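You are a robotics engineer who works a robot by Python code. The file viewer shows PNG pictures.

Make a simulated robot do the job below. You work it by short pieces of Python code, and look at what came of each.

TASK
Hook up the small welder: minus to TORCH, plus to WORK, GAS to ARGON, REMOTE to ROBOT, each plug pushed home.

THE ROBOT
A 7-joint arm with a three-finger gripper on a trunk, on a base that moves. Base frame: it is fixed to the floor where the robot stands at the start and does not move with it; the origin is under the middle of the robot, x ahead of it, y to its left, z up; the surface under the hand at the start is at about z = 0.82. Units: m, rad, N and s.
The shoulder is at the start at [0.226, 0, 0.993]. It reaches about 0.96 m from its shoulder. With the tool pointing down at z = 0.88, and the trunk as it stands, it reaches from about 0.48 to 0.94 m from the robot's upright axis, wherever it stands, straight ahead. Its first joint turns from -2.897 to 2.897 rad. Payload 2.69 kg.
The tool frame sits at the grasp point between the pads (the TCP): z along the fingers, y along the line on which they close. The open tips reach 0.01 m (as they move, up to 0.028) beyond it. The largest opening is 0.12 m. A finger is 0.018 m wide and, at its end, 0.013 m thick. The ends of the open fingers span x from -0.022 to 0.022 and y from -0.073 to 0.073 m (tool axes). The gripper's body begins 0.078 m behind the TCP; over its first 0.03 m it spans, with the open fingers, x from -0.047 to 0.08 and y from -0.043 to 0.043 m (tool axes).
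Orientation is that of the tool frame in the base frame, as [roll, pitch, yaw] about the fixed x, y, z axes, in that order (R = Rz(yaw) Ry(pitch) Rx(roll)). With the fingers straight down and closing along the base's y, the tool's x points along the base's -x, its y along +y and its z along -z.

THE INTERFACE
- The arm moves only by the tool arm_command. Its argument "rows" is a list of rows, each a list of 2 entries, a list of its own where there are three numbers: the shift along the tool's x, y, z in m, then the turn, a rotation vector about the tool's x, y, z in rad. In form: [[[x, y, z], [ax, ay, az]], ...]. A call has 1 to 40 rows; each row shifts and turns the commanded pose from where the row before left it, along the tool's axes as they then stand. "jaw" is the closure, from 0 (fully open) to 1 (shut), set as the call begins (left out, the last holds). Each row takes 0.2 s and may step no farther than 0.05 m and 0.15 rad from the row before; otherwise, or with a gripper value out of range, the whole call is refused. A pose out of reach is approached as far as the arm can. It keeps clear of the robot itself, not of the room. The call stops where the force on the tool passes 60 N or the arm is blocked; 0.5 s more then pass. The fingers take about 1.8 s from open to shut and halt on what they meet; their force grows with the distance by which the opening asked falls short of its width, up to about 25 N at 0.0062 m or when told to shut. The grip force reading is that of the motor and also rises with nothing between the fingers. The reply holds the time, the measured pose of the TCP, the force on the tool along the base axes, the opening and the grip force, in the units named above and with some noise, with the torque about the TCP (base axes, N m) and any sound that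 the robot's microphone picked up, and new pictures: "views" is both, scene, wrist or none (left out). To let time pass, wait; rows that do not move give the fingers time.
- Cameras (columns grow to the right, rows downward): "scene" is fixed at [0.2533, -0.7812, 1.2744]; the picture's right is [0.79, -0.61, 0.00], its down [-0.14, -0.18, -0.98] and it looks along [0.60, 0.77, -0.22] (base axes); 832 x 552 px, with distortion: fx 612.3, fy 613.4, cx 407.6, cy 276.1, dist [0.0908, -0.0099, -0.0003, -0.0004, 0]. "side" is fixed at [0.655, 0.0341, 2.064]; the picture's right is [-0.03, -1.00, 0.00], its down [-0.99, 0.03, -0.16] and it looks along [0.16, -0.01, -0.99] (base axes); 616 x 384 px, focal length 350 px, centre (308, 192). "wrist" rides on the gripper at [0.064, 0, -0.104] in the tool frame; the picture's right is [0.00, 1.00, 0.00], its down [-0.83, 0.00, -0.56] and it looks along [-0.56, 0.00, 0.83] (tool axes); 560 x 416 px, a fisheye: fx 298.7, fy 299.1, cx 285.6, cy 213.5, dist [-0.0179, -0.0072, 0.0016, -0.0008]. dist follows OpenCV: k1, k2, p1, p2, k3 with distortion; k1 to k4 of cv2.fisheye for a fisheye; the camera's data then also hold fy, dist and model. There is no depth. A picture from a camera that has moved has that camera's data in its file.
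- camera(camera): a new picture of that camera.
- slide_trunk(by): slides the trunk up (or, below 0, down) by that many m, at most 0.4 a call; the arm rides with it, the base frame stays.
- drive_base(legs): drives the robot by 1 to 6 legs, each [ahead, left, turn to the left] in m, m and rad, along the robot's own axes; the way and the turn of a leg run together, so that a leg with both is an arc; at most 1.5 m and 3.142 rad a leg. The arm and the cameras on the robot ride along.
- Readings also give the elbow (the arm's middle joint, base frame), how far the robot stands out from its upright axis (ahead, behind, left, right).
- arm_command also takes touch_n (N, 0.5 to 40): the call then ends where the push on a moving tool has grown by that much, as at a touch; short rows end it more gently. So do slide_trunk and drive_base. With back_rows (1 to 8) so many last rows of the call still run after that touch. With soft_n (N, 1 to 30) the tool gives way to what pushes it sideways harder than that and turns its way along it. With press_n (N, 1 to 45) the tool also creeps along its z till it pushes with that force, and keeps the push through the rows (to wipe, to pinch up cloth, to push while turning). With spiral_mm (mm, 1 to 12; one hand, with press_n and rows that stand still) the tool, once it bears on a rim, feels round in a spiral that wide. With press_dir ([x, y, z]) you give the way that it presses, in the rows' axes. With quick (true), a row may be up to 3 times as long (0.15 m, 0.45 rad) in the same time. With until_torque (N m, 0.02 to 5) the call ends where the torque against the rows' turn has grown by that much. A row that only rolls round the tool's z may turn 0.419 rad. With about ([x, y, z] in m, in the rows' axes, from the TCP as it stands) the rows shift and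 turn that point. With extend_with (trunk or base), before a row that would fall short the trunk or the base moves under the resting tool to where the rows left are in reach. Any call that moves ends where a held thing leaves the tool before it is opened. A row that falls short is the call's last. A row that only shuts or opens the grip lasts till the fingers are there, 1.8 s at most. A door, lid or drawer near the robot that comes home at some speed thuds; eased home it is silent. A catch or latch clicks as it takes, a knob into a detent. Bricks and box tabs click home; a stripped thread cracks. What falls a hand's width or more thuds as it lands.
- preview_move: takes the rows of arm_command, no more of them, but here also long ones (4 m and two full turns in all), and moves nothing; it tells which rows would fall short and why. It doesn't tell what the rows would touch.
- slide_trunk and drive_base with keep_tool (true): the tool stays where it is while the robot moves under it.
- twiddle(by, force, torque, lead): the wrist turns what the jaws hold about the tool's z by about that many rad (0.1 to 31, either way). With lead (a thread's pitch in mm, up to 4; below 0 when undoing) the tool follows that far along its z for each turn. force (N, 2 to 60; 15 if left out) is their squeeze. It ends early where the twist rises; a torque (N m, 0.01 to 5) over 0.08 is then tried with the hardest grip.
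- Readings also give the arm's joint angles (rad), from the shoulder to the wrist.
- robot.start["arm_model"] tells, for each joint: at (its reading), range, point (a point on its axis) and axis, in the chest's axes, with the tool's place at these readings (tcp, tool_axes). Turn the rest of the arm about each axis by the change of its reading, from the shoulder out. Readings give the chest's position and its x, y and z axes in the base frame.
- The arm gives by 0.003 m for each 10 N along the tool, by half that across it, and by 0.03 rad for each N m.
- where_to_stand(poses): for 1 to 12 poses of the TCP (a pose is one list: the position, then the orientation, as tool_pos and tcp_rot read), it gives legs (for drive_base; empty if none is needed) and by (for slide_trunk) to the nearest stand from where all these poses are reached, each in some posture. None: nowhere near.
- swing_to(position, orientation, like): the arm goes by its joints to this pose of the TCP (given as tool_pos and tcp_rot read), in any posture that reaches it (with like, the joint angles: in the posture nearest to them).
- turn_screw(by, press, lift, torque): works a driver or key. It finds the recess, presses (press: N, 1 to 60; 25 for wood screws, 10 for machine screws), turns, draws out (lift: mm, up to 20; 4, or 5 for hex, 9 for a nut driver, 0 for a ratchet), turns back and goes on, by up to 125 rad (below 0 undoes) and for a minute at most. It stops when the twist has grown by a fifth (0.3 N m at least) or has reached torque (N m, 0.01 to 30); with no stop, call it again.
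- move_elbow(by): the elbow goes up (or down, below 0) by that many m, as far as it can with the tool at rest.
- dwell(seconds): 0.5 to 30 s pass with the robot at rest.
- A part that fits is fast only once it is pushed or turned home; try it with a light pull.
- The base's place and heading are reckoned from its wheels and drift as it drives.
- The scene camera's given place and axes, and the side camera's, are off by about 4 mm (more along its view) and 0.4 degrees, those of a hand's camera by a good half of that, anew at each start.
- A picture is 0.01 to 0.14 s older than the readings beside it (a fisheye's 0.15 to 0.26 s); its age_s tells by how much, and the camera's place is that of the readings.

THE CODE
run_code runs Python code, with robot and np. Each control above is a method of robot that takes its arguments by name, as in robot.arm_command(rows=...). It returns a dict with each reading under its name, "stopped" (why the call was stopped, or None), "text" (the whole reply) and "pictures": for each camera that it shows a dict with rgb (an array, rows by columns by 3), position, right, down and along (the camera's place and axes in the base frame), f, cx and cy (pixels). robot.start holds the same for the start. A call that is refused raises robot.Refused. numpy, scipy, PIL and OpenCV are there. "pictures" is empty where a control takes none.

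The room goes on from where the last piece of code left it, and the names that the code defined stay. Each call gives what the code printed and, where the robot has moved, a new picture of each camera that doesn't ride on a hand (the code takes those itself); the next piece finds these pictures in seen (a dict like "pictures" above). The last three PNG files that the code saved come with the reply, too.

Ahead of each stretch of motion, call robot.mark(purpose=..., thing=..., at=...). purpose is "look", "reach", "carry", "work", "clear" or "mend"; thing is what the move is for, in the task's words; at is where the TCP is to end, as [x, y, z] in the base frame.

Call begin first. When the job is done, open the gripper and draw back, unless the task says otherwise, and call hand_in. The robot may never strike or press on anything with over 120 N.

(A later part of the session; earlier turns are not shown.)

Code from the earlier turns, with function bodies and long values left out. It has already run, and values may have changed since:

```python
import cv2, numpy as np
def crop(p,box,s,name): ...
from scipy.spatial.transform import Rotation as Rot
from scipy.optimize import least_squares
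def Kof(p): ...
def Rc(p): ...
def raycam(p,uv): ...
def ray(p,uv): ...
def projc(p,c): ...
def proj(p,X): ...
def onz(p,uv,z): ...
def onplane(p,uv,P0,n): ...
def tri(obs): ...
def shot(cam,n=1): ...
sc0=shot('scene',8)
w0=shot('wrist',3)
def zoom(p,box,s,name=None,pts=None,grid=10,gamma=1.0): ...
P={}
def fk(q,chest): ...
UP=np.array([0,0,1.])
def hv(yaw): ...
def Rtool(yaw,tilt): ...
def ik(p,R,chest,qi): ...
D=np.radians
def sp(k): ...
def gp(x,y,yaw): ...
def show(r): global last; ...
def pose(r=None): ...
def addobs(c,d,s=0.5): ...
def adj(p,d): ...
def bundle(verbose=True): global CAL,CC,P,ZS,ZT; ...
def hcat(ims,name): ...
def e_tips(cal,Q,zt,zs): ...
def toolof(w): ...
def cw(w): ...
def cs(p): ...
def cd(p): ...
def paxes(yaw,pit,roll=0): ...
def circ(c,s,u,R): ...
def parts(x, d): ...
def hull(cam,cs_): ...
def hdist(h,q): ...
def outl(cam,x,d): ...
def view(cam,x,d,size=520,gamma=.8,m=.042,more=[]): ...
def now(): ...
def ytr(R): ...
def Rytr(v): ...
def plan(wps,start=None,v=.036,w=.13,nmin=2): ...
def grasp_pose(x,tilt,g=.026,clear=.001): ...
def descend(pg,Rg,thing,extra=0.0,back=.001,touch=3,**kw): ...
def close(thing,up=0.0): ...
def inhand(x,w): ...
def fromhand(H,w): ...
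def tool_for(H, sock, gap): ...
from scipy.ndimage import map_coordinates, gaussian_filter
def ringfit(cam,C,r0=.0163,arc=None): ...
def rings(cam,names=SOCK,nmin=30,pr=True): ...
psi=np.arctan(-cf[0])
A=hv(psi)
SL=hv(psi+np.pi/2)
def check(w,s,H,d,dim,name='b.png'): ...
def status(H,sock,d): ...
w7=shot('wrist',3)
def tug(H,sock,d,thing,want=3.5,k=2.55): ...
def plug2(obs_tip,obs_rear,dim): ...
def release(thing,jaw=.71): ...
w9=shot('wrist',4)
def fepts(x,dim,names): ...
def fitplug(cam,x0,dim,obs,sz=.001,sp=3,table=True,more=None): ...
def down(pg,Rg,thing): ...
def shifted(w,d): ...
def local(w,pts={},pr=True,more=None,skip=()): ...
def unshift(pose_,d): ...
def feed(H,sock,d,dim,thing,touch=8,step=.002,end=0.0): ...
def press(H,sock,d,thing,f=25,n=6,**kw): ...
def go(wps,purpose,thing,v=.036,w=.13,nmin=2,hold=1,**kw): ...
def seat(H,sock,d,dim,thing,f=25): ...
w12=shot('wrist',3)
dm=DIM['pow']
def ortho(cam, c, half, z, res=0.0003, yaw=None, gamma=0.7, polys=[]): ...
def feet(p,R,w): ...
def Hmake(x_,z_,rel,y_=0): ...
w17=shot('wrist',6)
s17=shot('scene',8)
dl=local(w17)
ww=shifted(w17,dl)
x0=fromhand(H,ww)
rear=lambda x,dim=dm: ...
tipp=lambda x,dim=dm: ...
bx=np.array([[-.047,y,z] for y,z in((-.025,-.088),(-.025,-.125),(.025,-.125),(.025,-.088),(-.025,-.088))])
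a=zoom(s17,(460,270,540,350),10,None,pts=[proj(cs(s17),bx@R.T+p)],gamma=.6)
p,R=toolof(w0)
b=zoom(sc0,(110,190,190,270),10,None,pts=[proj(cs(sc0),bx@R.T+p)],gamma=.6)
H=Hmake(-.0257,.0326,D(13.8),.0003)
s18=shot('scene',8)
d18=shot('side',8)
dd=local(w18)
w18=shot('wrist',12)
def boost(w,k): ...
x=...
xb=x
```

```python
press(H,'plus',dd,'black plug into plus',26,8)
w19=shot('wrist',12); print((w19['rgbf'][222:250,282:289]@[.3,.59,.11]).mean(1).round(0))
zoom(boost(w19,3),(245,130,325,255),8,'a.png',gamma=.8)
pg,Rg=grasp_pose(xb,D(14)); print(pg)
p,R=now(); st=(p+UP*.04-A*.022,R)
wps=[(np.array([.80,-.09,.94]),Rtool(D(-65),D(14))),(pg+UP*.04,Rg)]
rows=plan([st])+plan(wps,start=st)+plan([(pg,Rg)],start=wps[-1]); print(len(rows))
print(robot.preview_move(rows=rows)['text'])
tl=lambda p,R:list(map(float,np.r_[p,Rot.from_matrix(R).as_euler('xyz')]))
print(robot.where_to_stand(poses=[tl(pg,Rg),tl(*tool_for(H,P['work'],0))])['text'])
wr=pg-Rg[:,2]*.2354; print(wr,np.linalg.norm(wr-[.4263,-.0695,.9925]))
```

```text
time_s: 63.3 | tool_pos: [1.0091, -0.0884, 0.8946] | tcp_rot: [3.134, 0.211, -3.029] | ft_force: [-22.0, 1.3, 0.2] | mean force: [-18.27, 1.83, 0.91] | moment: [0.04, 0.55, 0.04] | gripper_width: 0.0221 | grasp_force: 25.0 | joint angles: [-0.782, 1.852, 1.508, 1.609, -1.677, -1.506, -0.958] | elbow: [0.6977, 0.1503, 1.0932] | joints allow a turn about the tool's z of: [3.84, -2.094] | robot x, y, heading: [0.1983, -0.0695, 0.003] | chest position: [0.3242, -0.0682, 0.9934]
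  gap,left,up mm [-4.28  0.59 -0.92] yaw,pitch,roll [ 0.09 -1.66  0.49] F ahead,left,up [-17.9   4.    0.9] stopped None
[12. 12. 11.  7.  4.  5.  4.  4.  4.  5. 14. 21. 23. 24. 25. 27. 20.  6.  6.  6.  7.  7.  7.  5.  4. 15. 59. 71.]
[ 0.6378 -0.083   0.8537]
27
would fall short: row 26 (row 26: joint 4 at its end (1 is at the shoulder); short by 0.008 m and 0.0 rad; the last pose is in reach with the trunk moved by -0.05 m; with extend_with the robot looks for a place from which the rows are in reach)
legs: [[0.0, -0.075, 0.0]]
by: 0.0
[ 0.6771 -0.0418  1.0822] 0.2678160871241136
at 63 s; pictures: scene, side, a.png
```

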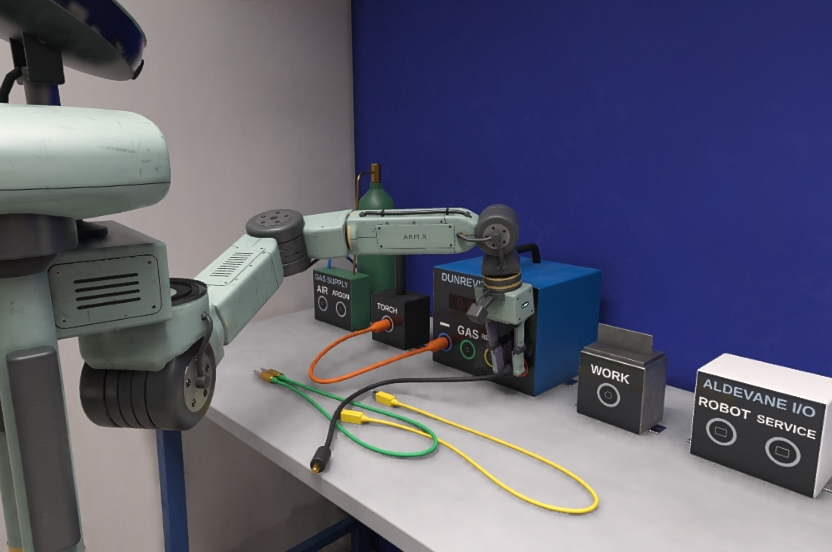

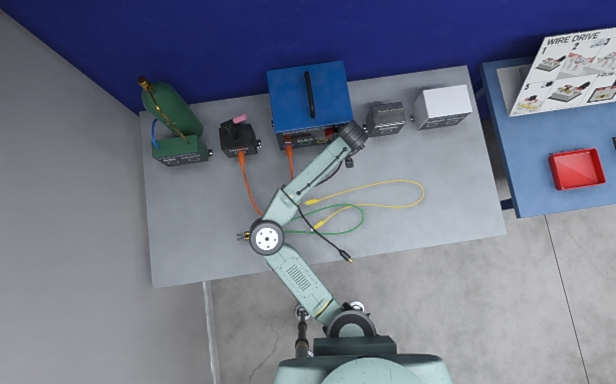

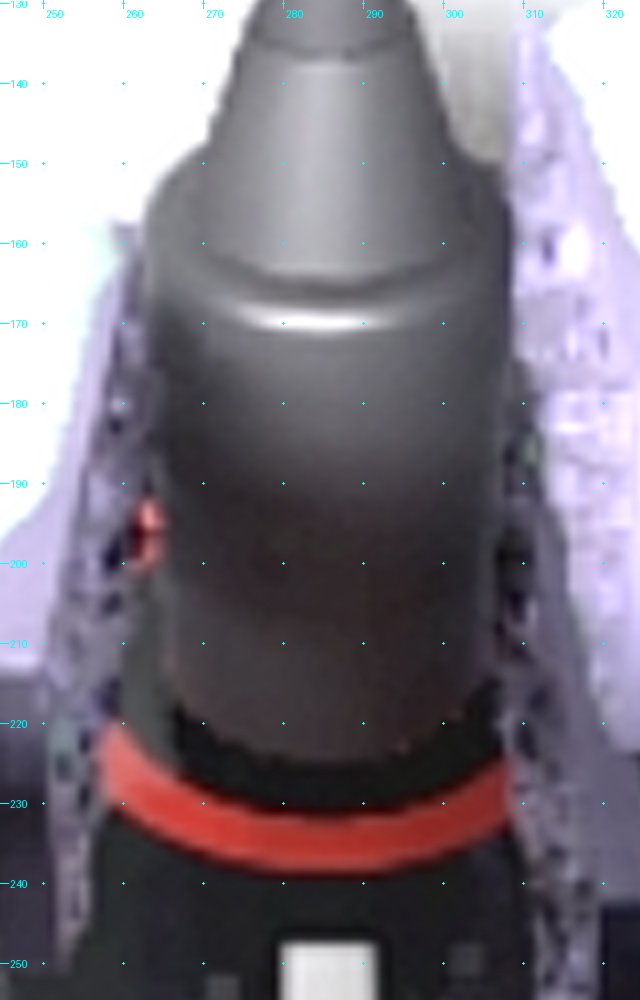

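```python
tug(H,'plus',dd,'black plug in plus, light pull',2.5)
w=shot('wrist',8); print((w['rgbf'][220:244,282:289]@[.3,.59,.11]).mean(1).round(0))
release('black plug in plus')
pg,Rg=grasp_pose(xb,D(14))
r=go([(np.array([.80,-.09,.955]),Rtool(D(-65),D(14))),(pg+UP*.10,Rg)],'reach','black lead, plug for WORK',hold=0,w=.14)
robot.mark(purpose='reach',thing='black lead, plug for WORK',at=(pg+UP*.04).tolist())
r=show(robot.slide_trunk(by=-.06))
print(robot.preview_move(rows=plan([(pg,Rg)]))['text'])
w20=shot('wrist',5); s20=shot('scene',6)
hcat([view(cw(w20),xb,dm,800,gamma=.6),view(cs(s20),xb,dm,500),view(cs(s20),np.r_[P['plus'],psi,0],dm,500,gamma=.6)],'a.png')
```

```text
time_s: 64.4 | tool_pos: [1.008, -0.088, 0.8938] | tcp_rot: [3.139, 0.236, -3.028] | ft_force: [2.1, 1.4, 1.2] | mean force: [1.1, 1.87, 1.2] | moment: [0.04, -0.03, 0.01] | gripper_width: 0.0221 | grasp_force: 25.1 | joint angles: [-0.801, 1.848, 1.499, 1.642, -1.656, -1.489, -0.977] | elbow: [0.6946, 0.1561, 1.095] | joints allow a turn about the tool's z of: [3.84, -2.094] | robot x, y, heading: [0.1985, -0.0695, 0.003] | chest position: [0.3264, -0.0693, 0.9944]
  gap,left,up mm [-3.78 -0.09 -1.22] yaw,pitch,roll [ 0.02 -0.19  0.06] F ahead,left,up [1.3 1.7 1.2] stopped None
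[12. 12. 12. 12. 11.  6.  4.  4.  4.  4.  4.  4.  5. 18. 25. 25. 26. 27. 23. 16.  6.  6.  6.  6.]
time_s: 66.3 | tool_pos: [0.9853, -0.093, 0.9333] | tcp_rot: [3.139, 0.238, -3.028] | ft_force: [0.0, 0.1, -0.7] | moment: [0.03, 0.01, 0.0] | gripper_width: 0.0349 | grasp_force: 0.0 | joint angles: [-0.836, 1.909, 1.433, 1.684, -1.724, -1.534, -0.997] | elbow: [0.6777, 0.1582, 1.1186] | joints allow a turn about the tool's z of: [4.014, -2.094] | robot x, y, heading: [0.1983, -0.0695, 0.003] | chest position: [0.327, -0.0692, 0.9929]
time_s: 70.8 | tool_pos: [0.6386, -0.0814, 0.9527] | tcp_rot: [3.134, 0.243, 0.806] | ft_force: [-0.6, 1.3, -1.0] | moment: [-0.02, -0.02, -0.01] | gripper_width: 0.0349 | grasp_force: 0.0 | joint angles: [-1.325, 1.67, 0.927, 2.442, -2.367, -1.763, 1.037] | elbow: [0.5416, 0.2711, 1.0515] | joints allow a turn about the tool's z of: [2.094, -0.873] | robot x, y, heading: [0.1984, -0.0695, 0.003] | chest position: [0.3258, -0.0689, 0.994]
20 rows; now [ 0.6385 -0.0813  0.9531] [-133.72   14.      0.32] err mm [ 0.7  1.6 -0.7] deg [ 0.02 -0.    0.32]
time_s: 72.1 | tool_pos: [0.6373, -0.0823, 0.8929] | tcp_rot: [3.138, 0.243, 0.806] | ft_force: [1.0, -0.9, 0.0] | moment: [-0.04, 0.0, -0.02] | gripper_width: 0.0349 | grasp_force: 0.0 | joint angles: [-1.325, 1.672, 0.927, 2.442, -2.367, -1.761, 1.035] | elbow: [0.5423, 0.2684, 0.991] | robot x, y, heading: [0.1983, -0.0695, 0.003] | chest position: [0.3273, -0.0701, 0.9345]
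every row is in reach
at 72 s; pictures: scene, side, a.png
```

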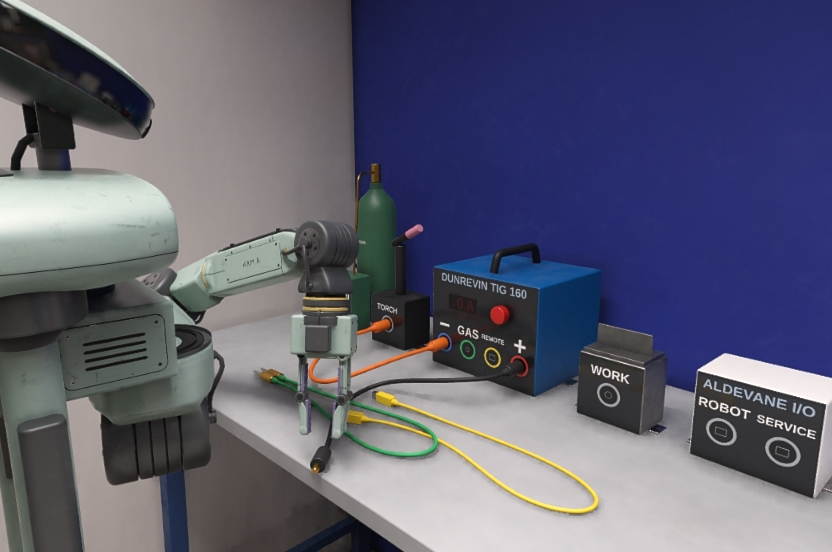

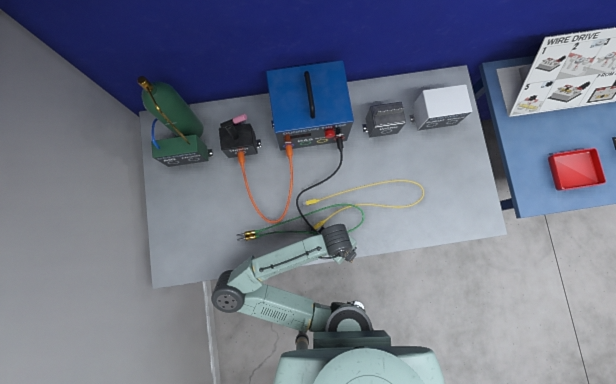

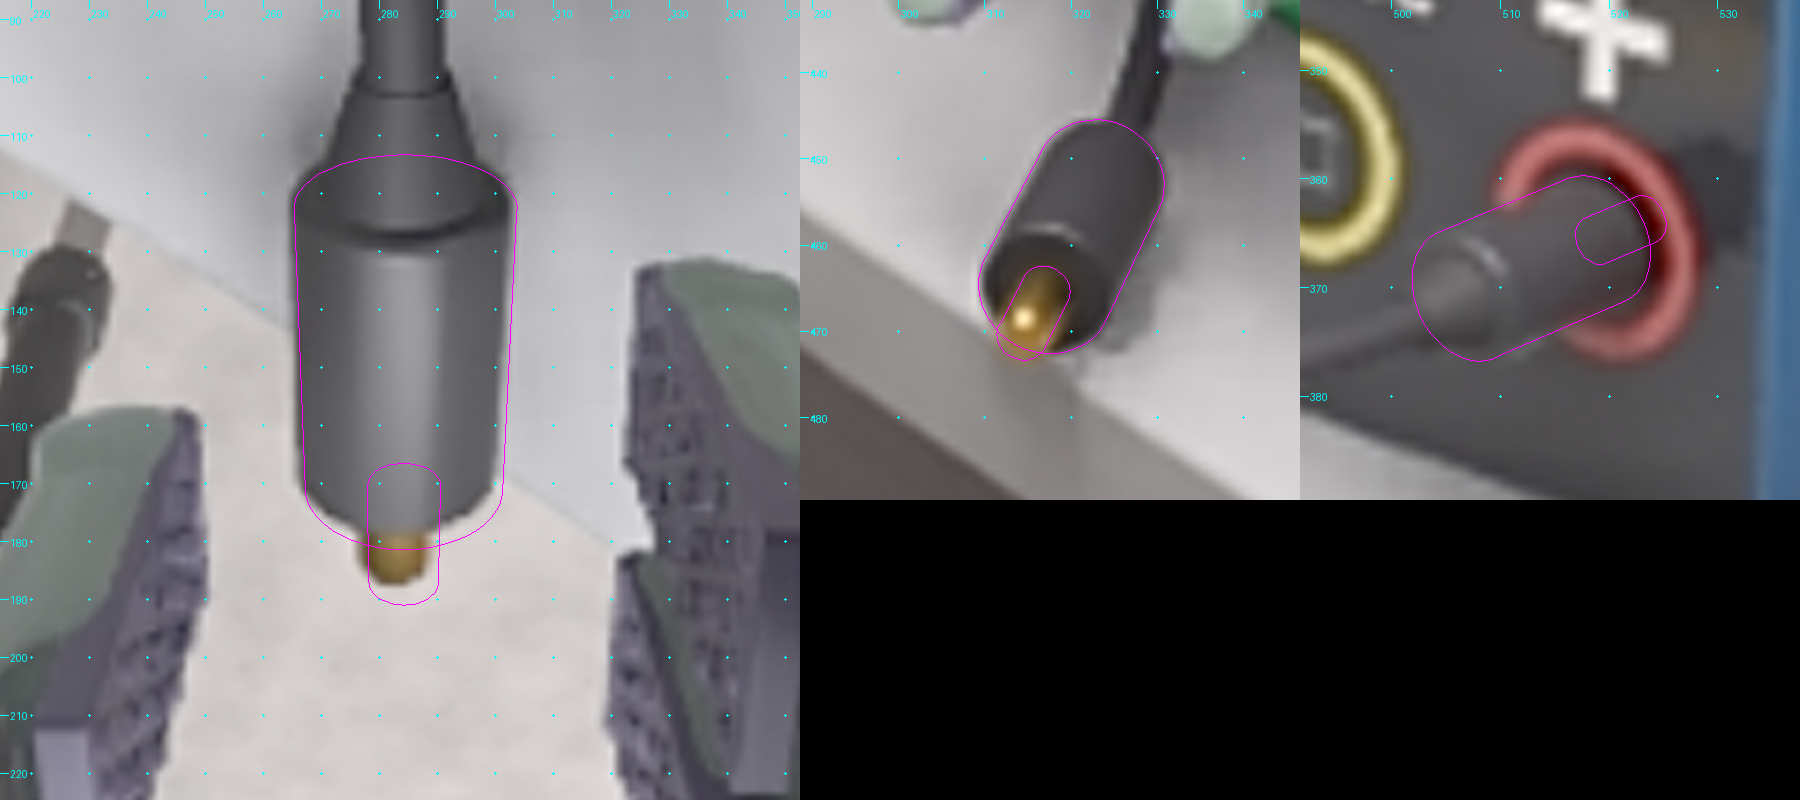

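```python
x0=xb.copy(); x0[2]=ZT+.011; x0[4]=D(-1)
x=fitplug(cw(w20),x0,dm,{'small':(284.2,103.5),'base':(283.8,126.5),'front':(282.7,179.2),'tip':(282.3,187.5)},table=False)
pg,Rg=grasp_pose(x,D(11),g=.027,clear=.0008); print(pg)
t=robot.preview_move(rows=plan([(pg,Rg)]))['text']; print(t)
if 'every' in t:
    r=down(pg,Rg,'black lead, plug for WORK')
    if r['stopped'] is None and abs(r['ft_force'][2])<2: r=close('black lead, plug for WORK')
w21=shot('wrist',6); s21=shot('scene',6)
hcat([zoom(w21,(245,130,325,250),8,None,gamma=.5),view(cs(s21),x,dm,800)],'a.png')
```

```text
fit [ 0.6165 -0.1037  0.831 ] [-134.66   -3.2 ] res [ 0.1 -0.1 -0.1 -0.1 -0.2  0.3  0.1 -0.1 -0.7 -0.2]
[ 0.6382 -0.0818  0.8527]
every row is in reach
time_s: 74.1 | tool_pos: [0.6398, -0.0798, 0.8525] | tcp_rot: [-3.139, 0.193, 0.788] | ft_force: [-0.5, -0.1, -0.7] | moment: [0.0, 0.05, -0.03] | gripper_width: 0.0349 | grasp_force: 0.0 | joint angles: [-1.33, 1.639, 1.019, 2.52, -2.246, -1.733, 1.044] | elbow: [0.5424, 0.2707, 0.9763] | joints allow a turn about the tool's z of: [2.094, -1.222] | robot x, y, heading: [0.1984, -0.0695, 0.003] | chest position: [0.3275, -0.07, 0.934]
now [ 0.6388 -0.0799  0.853 ] [-135.02   11.11   -0.28] err mm [0.6 1.8 0.3]
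time_s: 75.1 | tool_pos: [0.6393, -0.0795, 0.8527] | tcp_rot: [-3.139, 0.193, 0.788] | ft_force: [0.1, 0.1, -0.2] | mean force: [0.25, -0.04, -0.08] | moment: [0.02, -0.02, 0.01] | gripper_width: 0.0221 | grasp_force: 24.2 | joint angles: [-1.33, 1.637, 1.018, 2.52, -2.246, -1.733, 1.044] | elbow: [0.5424, 0.2707, 0.9763] | joints allow a turn about the tool's z of: [2.094, -1.222] | robot x, y, heading: [0.1983, -0.0695, 0.003] | chest position: [0.3274, -0.0701, 0.934]
at 75 s; pictures: scene, side, a.png
```

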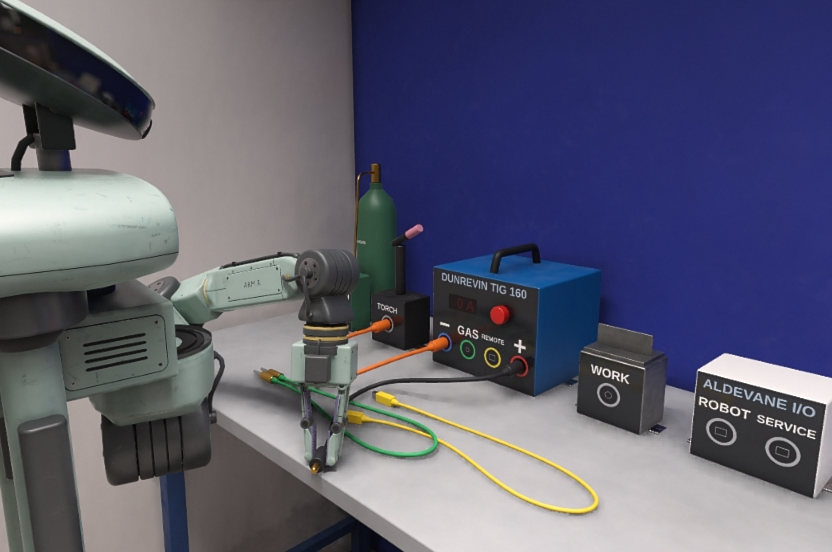

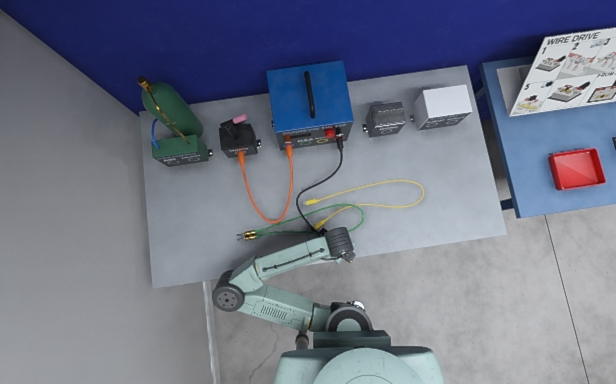

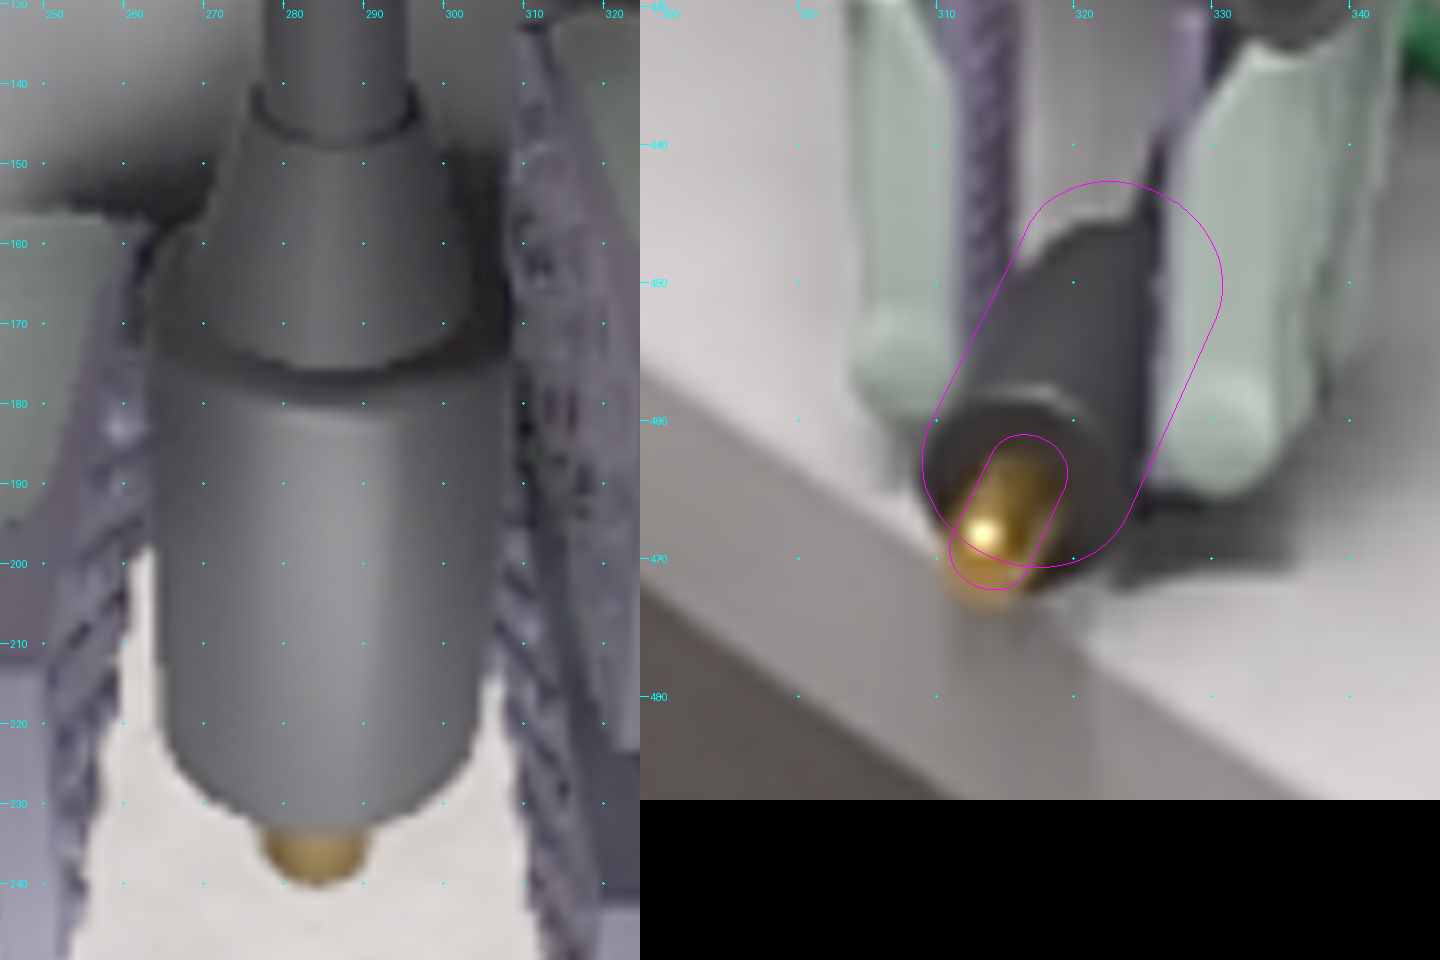

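```python
H=Hmake(-.027,.0295,D(12))
p,R=now(); robot.mark(purpose='carry',thing='black lead, plug to WORK',at=(p+UP*.06).tolist())
r=show(robot.slide_trunk(by=.06))
pt,Rt=tool_for(H,P['work']+UP*.001,.014+.02)
r=go([(np.array([.73,-.20,.925]),Rtool(D(-85),D(8))),(np.array([.87,-.27,.912]),Rtool(D(-28),D(9))),(pt,Rt)],'carry','black lead, plug to WORK',v=.032)
w22=shot('wrist',6); s22=shot('scene',8); dl=local(w22); check(w22,s22,H,dl,dm); status(H,'work',dl)
zoom(w22,(245,130,325,250),8,'a.png',gamma=.5)
```

```text
time_s: 76.4 | tool_pos: [0.6383, -0.0808, 0.9107] | tcp_rot: [-3.139, 0.193, 0.786] | ft_force: [0.1, -0.4, 0.5] | moment: [-0.02, -0.01, -0.01] | gripper_width: 0.0221 | grasp_force: 25.3 | joint angles: [-1.332, 1.637, 1.021, 2.524, -2.244, -1.731, 1.045] | elbow: [0.5391, 0.2725, 1.0359] | robot x, y, heading: [0.1984, -0.0695, 0.003] | chest position: [0.3261, -0.0692, 0.9942]
time_s: 81.3 | tool_pos: [0.9909, -0.2626, 0.8921] | tcp_rot: [3.138, 0.212, -3.022] | ft_force: [0.6, 0.8, -0.1] | moment: [0.03, -0.01, -0.04] | gripper_width: 0.0221 | grasp_force: 25.1 | joint angles: [-0.421, 1.89, 1.569, 1.532, -1.686, -1.517, -1.239] | elbow: [0.7501, 0.0355, 1.1054] | joints allow a turn about the tool's z of: [4.189, -1.745] | robot x, y, heading: [0.1983, -0.0695, 0.003] | chest position: [0.3264, -0.0681, 0.9932]
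22 rows; now [ 0.9903 -0.2648  0.8924] [ 6.9  12.24  0.13] err mm [-0.5 -1.6 -0.2] deg [0.13 0.24 0.13]
local shift ahead,left,up mm [ 2.   -0.14  0.73] rot deg [ 0.08 -0.03 -0.26] [('remote', 60, [0.2, -0.0], np.float64(17.11)), ('plus', 56, [0.2, 0.1], np.float64(17.16)), ('robot', 72, [-0.3, -0.0], np.float64(17.11)), ('service', 72, [-0.1, 0.0], np.float64(17.14))] []
  gap,left,up mm [32.61 -1.71  1.68] yaw,pitch,roll [-0.13  0.27  0.2 ] F ahead,left,up [ 0.7  0.7 -0.1] stopped None
at 81 s; pictures: scene, side, b.png, a.png
```

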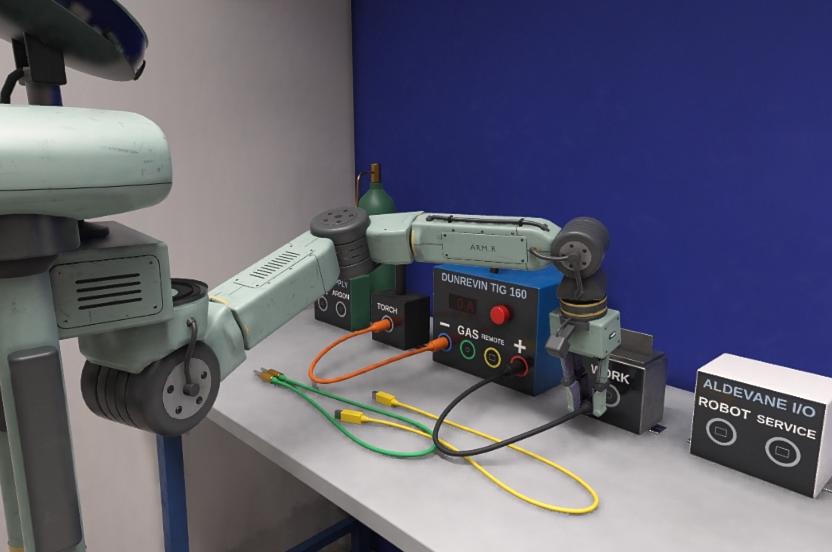

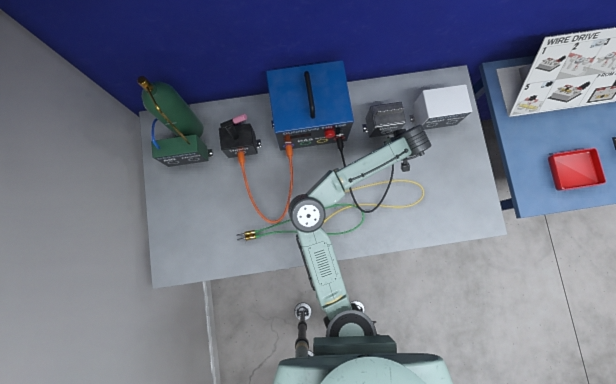

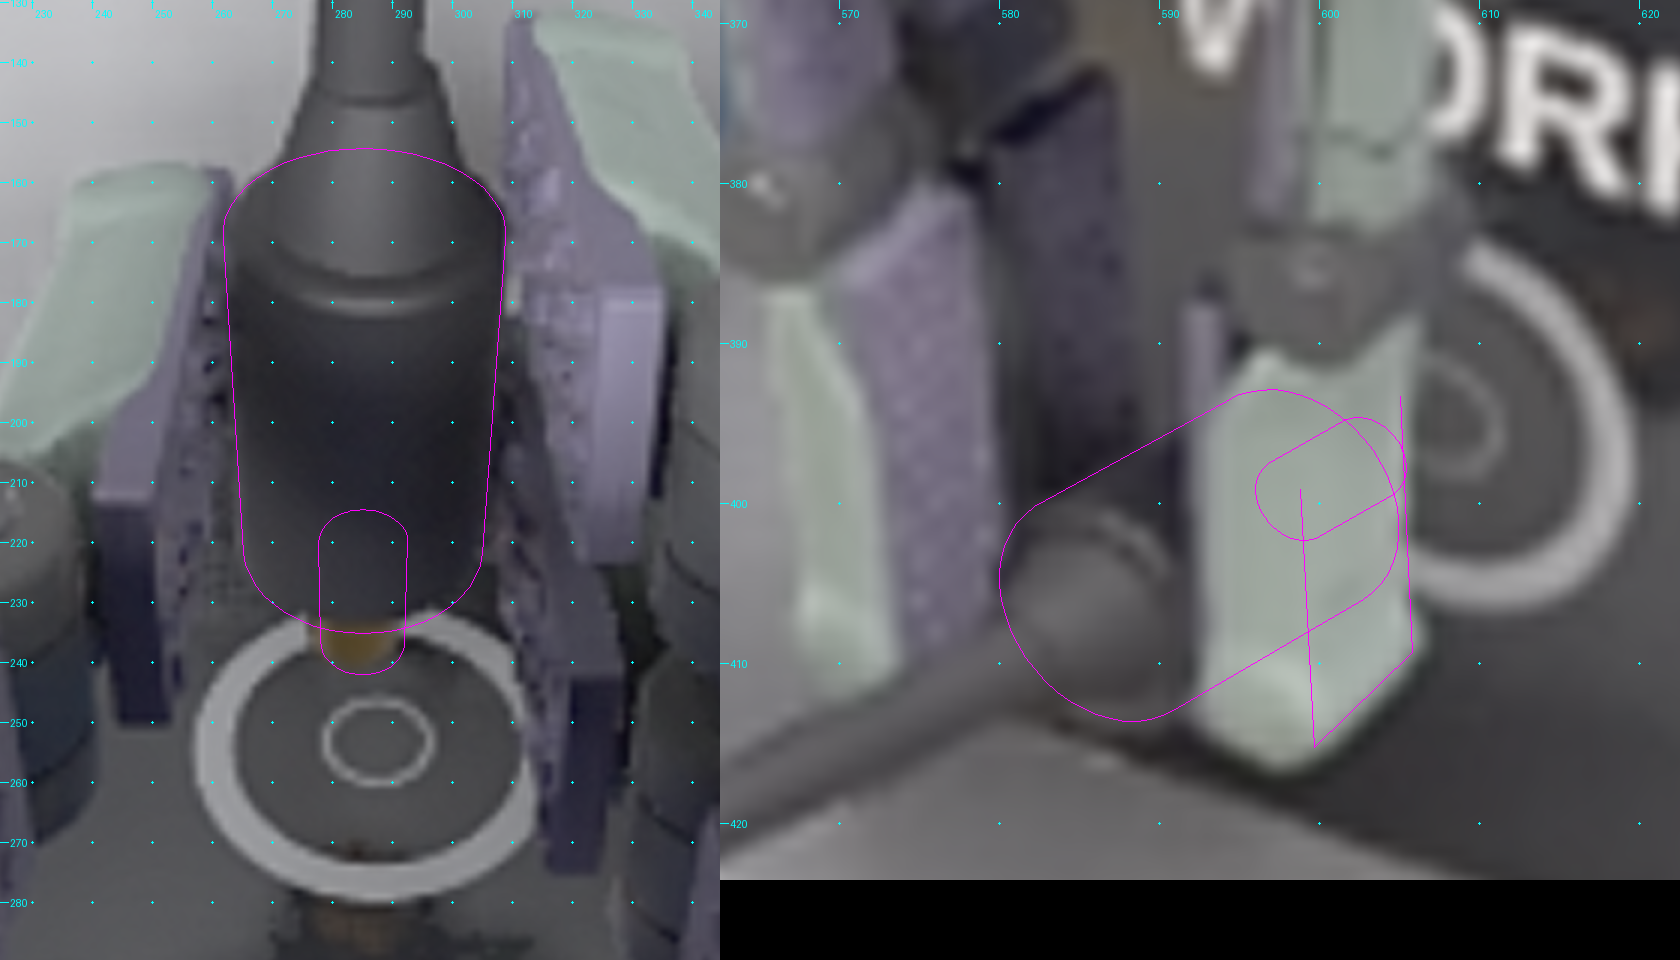

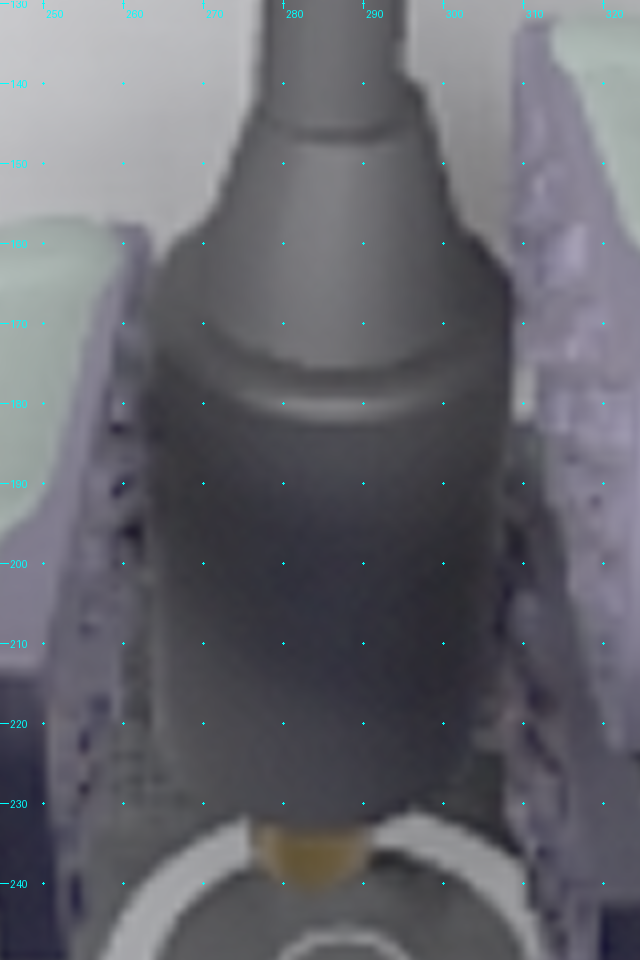

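```python
def ringfit(cam,C,r0=.017):
    g=cam.get('_g')
    if g is None: g=gaussian_filter((cam['rgbf'] if 'rgbf' in cam else cam['rgb'].astype(float)).max(2),.6)
    th=np.linspace(0,2*np.pi,72,endpoint=False); c=np.array(C,float)
    dirs=np.outer(np.cos(th),SL)+np.outer(np.sin(th),UP)
    def samp(X):
        u=proj(cam,X.reshape(-1,3)); return map_coordinates(g,[u[:,1],u[:,0]],order=1,mode='nearest').reshape(X.shape[:-1])
    best=None
    for a in np.arange(-.006,.0061,.001):
        for b in np.arange(-.006,.0061,.001):
            cc=c+a*SL+b*UP; s=np.clip(samp(cc+dirs*r0)-np.maximum(samp(cc+dirs*(r0-.004)),samp(cc+dirs*(r0+.004))),0,40).mean()
            if best is None or s>best[0]: best=(s,cc)
    c=best[1]; rr=np.linspace(-.004,.004,41)
    for it in range(3):
        V=samp(c+dirs[:,None,:]*(r0+rr)[None,:,None]); base=np.maximum(V[:,:3].mean(1),V[:,-3:].mean(1)); amp=V.max(1)-base
        ok=(amp>20)&(np.abs(V[:,:3].mean(1)-V[:,-3:].mean(1))<.3*amp)
        Wt=np.clip(V-(base+.3*amp)[:,None],0,(.4*amp)[:,None]+1e-9); rad=r0+(Wt*rr).sum(1)/np.maximum(Wt.sum(1),1e-9)
        if it: ok&=np.abs(rad-r0)<.0007
        if ok.sum()<8: return None
        s=least_squares(lambda z:(z[0]*np.cos(th)+z[1]*np.sin(th)+z[2]-rad)[ok]*1e3,[0,0,r0],loss='soft_l1',f_scale=.1)
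        c=c+s.x[0]*SL+s.x[1]*UP; r0=s.x[2]
    return c,r0,int(ok.sum()),float(np.std(s.fun))
dl=local(w22); ww=shifted(w22,dl); x0=fromhand(H,ww); print(proj(cs(s22),rear(x0)))
x=fitplug(cw(ww),x0,dm,{'small':(286.5,147.3),'base':(285.7,175.5),'front':(284,233.6),'tip':(283.4,240.5)},table=False,sz=.002,more=lambda x:(proj(cs(s22),rear(x))-[586.2,406.6])/.5)
H=inhand(x,ww); print(H,np.degrees(np.arcsin(H[1][2,0]))); status(H,'work',dl)
if abs(H[0][2]-.0295)<.0015: seat(H,'work',dl,dm,'black plug into WORK',25)
w23=shot('wrist',8); s23=shot('scene',8); d23=shot('side',8); dd=local(w23); check(w23,s23,H,dd,dm,'c.png'); status(H,'work',dd)
print((w23['rgbf'][225:253,282:289]@[.3,.59,.11]).mean(1).round(0))
```

```text
local shift ahead,left,up mm [1.95 0.24 0.81] rot deg [ 0.05 -0.03 -0.3 ] [('remote', 60, [0.1, -0.1], np.float64(17.09)), ('plus', 55, [-0.1, 0.1], np.float64(17.14)), ('work', 54, [0.1, 0.0], np.float64(17.1)), ('robot', 72, [-0.4, -0.1], np.float64(17.15)), ('service', 72, [-0.1, 0.0], np.float64(17.17))] []
[586.263 406.429]
fit [ 1.025  -0.2611  0.8698] [ 5.38 -0.12] res [-0.1  0.7  0.1 -1.  -0.2  0.4  0.1 -0.2 -0.1 -0.2  0.1 -0.4]
(array([-0.0272, -0.0006,  0.0299]), array([[-0.9765, -0.0203, -0.2146],
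       [-0.0214,  0.9998,  0.0031],
       [ 0.2144,  0.0076, -0.9767]])) 12.382545747865619
  gap,left,up mm [32.42 -1.97  1.43] yaw,pitch,roll [-1.39 -0.12 -0.  ] F ahead,left,up [ 0.7  0.7 -0.1] stopped None
time_s: 84.6 | tool_pos: [1.0182, -0.2586, 0.892] | tcp_rot: [3.136, 0.211, -3.003] | ft_force: [-1.3, -0.3, -1.7] | moment: [0.0, -0.02, -0.07] | gripper_width: 0.0221 | grasp_force: 25.0 | joint angles: [-0.382, 1.864, 1.578, 1.421, -1.665, -1.529, -1.183] | elbow: [0.7598, 0.0296, 1.0996] | joints allow a turn about the tool's z of: [4.189, -1.92] | robot x, y, heading: [0.1985, -0.0695, 0.003] | chest position: [0.3265, -0.0681, 0.9932] | stopped in row 13: the force on the tool changed by as much as was asked; the commanded pose now lies on the row's line, as far along as the tool got
  gap,left,up mm [ 3.51 -0.26  0.24] yaw,pitch,roll [-0.15 -0.16 -0.05] F ahead,left,up [-1.3 -0.1 -1.7] stopped stopped in row 13: the force on the tool changed by as much as was asked; the commanded pose now lies on the row's line, as far along as the tool got
time_s: 86.1 | tool_pos: [1.0244, -0.2586, 0.8924] | tcp_rot: [3.132, 0.192, -3.007] | ft_force: [-24.2, 3.0, -0.7] | mean force: [-15.31, 0.64, -1.31] | moment: [0.03, 0.45, 0.03] | gripper_width: 0.0214 | grasp_force: 24.8 | joint angles: [-0.36, 1.855, 1.58, 1.365, -1.674, -1.55, -1.145] | elbow: [0.7612, 0.0208, 1.0938] | joints allow a turn about the tool's z of: [4.014, -1.92] | robot x, y, heading: [0.1982, -0.0695, 0.003] | chest position: [0.3249, -0.0682, 0.9944] | heard: snap
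  gap,left,up mm [-1.61 -0.02  1.24] yaw,pitch,roll [-0.33 -1.35  0.25] F ahead,left,up [-15.1   2.4  -1.3] stopped None
time_s: 87.2 | tool_pos: [1.025, -0.2588, 0.8895] | tcp_rot: [-3.139, 0.22, -3.003] | ft_force: [4.5, -1.6, -0.8] | mean force: [4.63, -1.53, -1.46] | moment: [-0.05, -0.02, -0.21] | gripper_width: 0.0214 | grasp_force: 25.1 | joint angles: [-0.38, 1.855, 1.571, 1.408, -1.651, -1.531, -1.171] | elbow: [0.7608, 0.0272, 1.0924] | joints allow a turn about the tool's z of: [4.189, -1.92] | robot x, y, heading: [0.1985, -0.0695, 0.003] | chest position: [0.3275, -0.0693, 0.9936]
  gap,left,up mm [-2.06  0.62  0.47] yaw,pitch,roll [-0.4   0.2  -0.34] F ahead,left,up [ 4.4 -2.1 -1.5] stopped None
local shift ahead,left,up mm [ 0.92 -1.63 -0.52] rot deg [ 0.18 -0.    0.27] [('plus', 48, [0.3, 0.2], np.float64(17.17)), ('robot', 72, [-0.0, -0.0], np.float64(17.11))] []
  gap,left,up mm [-1.01 -0.86 -0.88] yaw,pitch,roll [ 0.17  0.17 -0.2 ] F ahead,left,up [ 4.4 -2.1 -1.5] stopped None
[16. 16. 16. 16. 16. 15. 16. 16. 14.  9.  4.  5.  4.  4.  4.  2. 15. 31. 45. 44. 45. 47. 46. 30. 12.  5.  6.  7.]
at 87 s; pictures: scene, side, c.png
```

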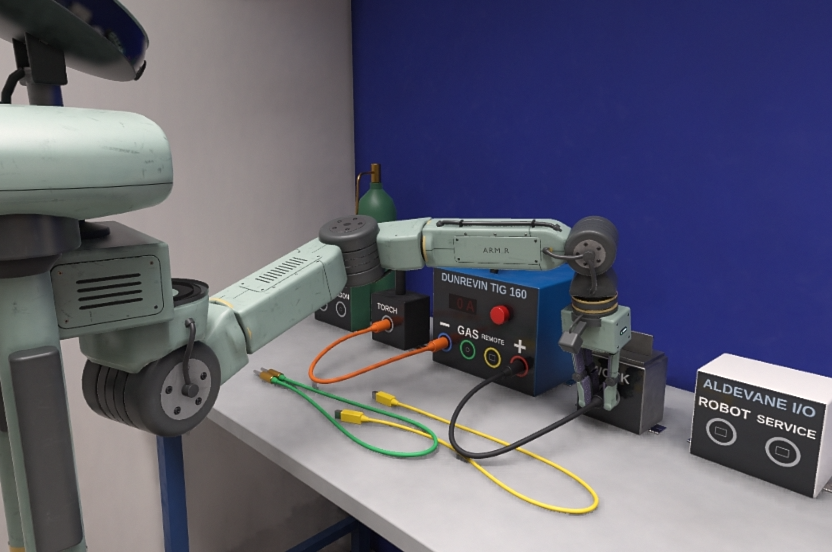

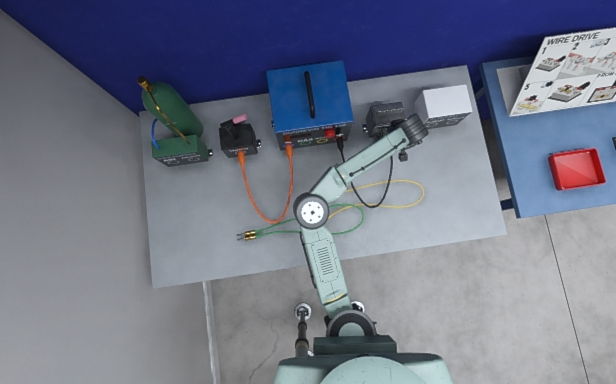

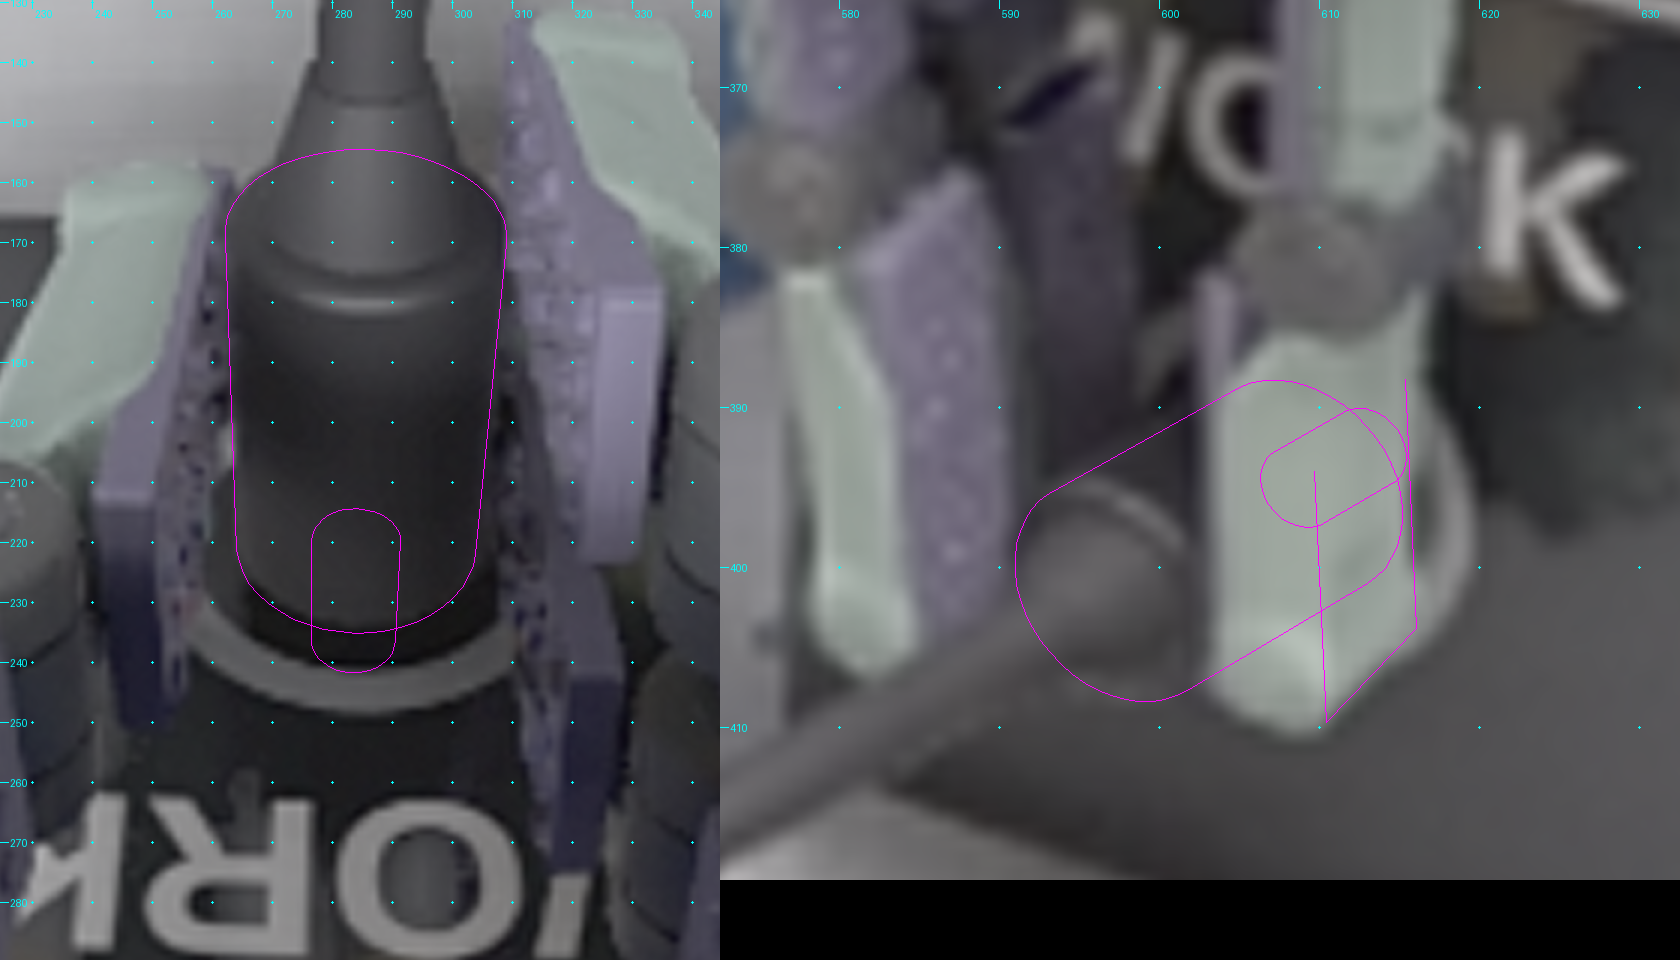

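```python
hcat([zoom(s23,(245,355,305,400),15,None,gamma=.8),zoom(d23,(228,218,278,250),18,None,gamma=.8)],'a.png')
ortho(cd(d23),(.82,0),.56,ZT+.005,res=.0008).crop((0,330,1400,1050)).save('b.png')
zoom(w9,(390,0,500,110),8,'c.png',gamma=.8)
```

```text
at 87 s; pictures: a.png, b.png, c.png
```

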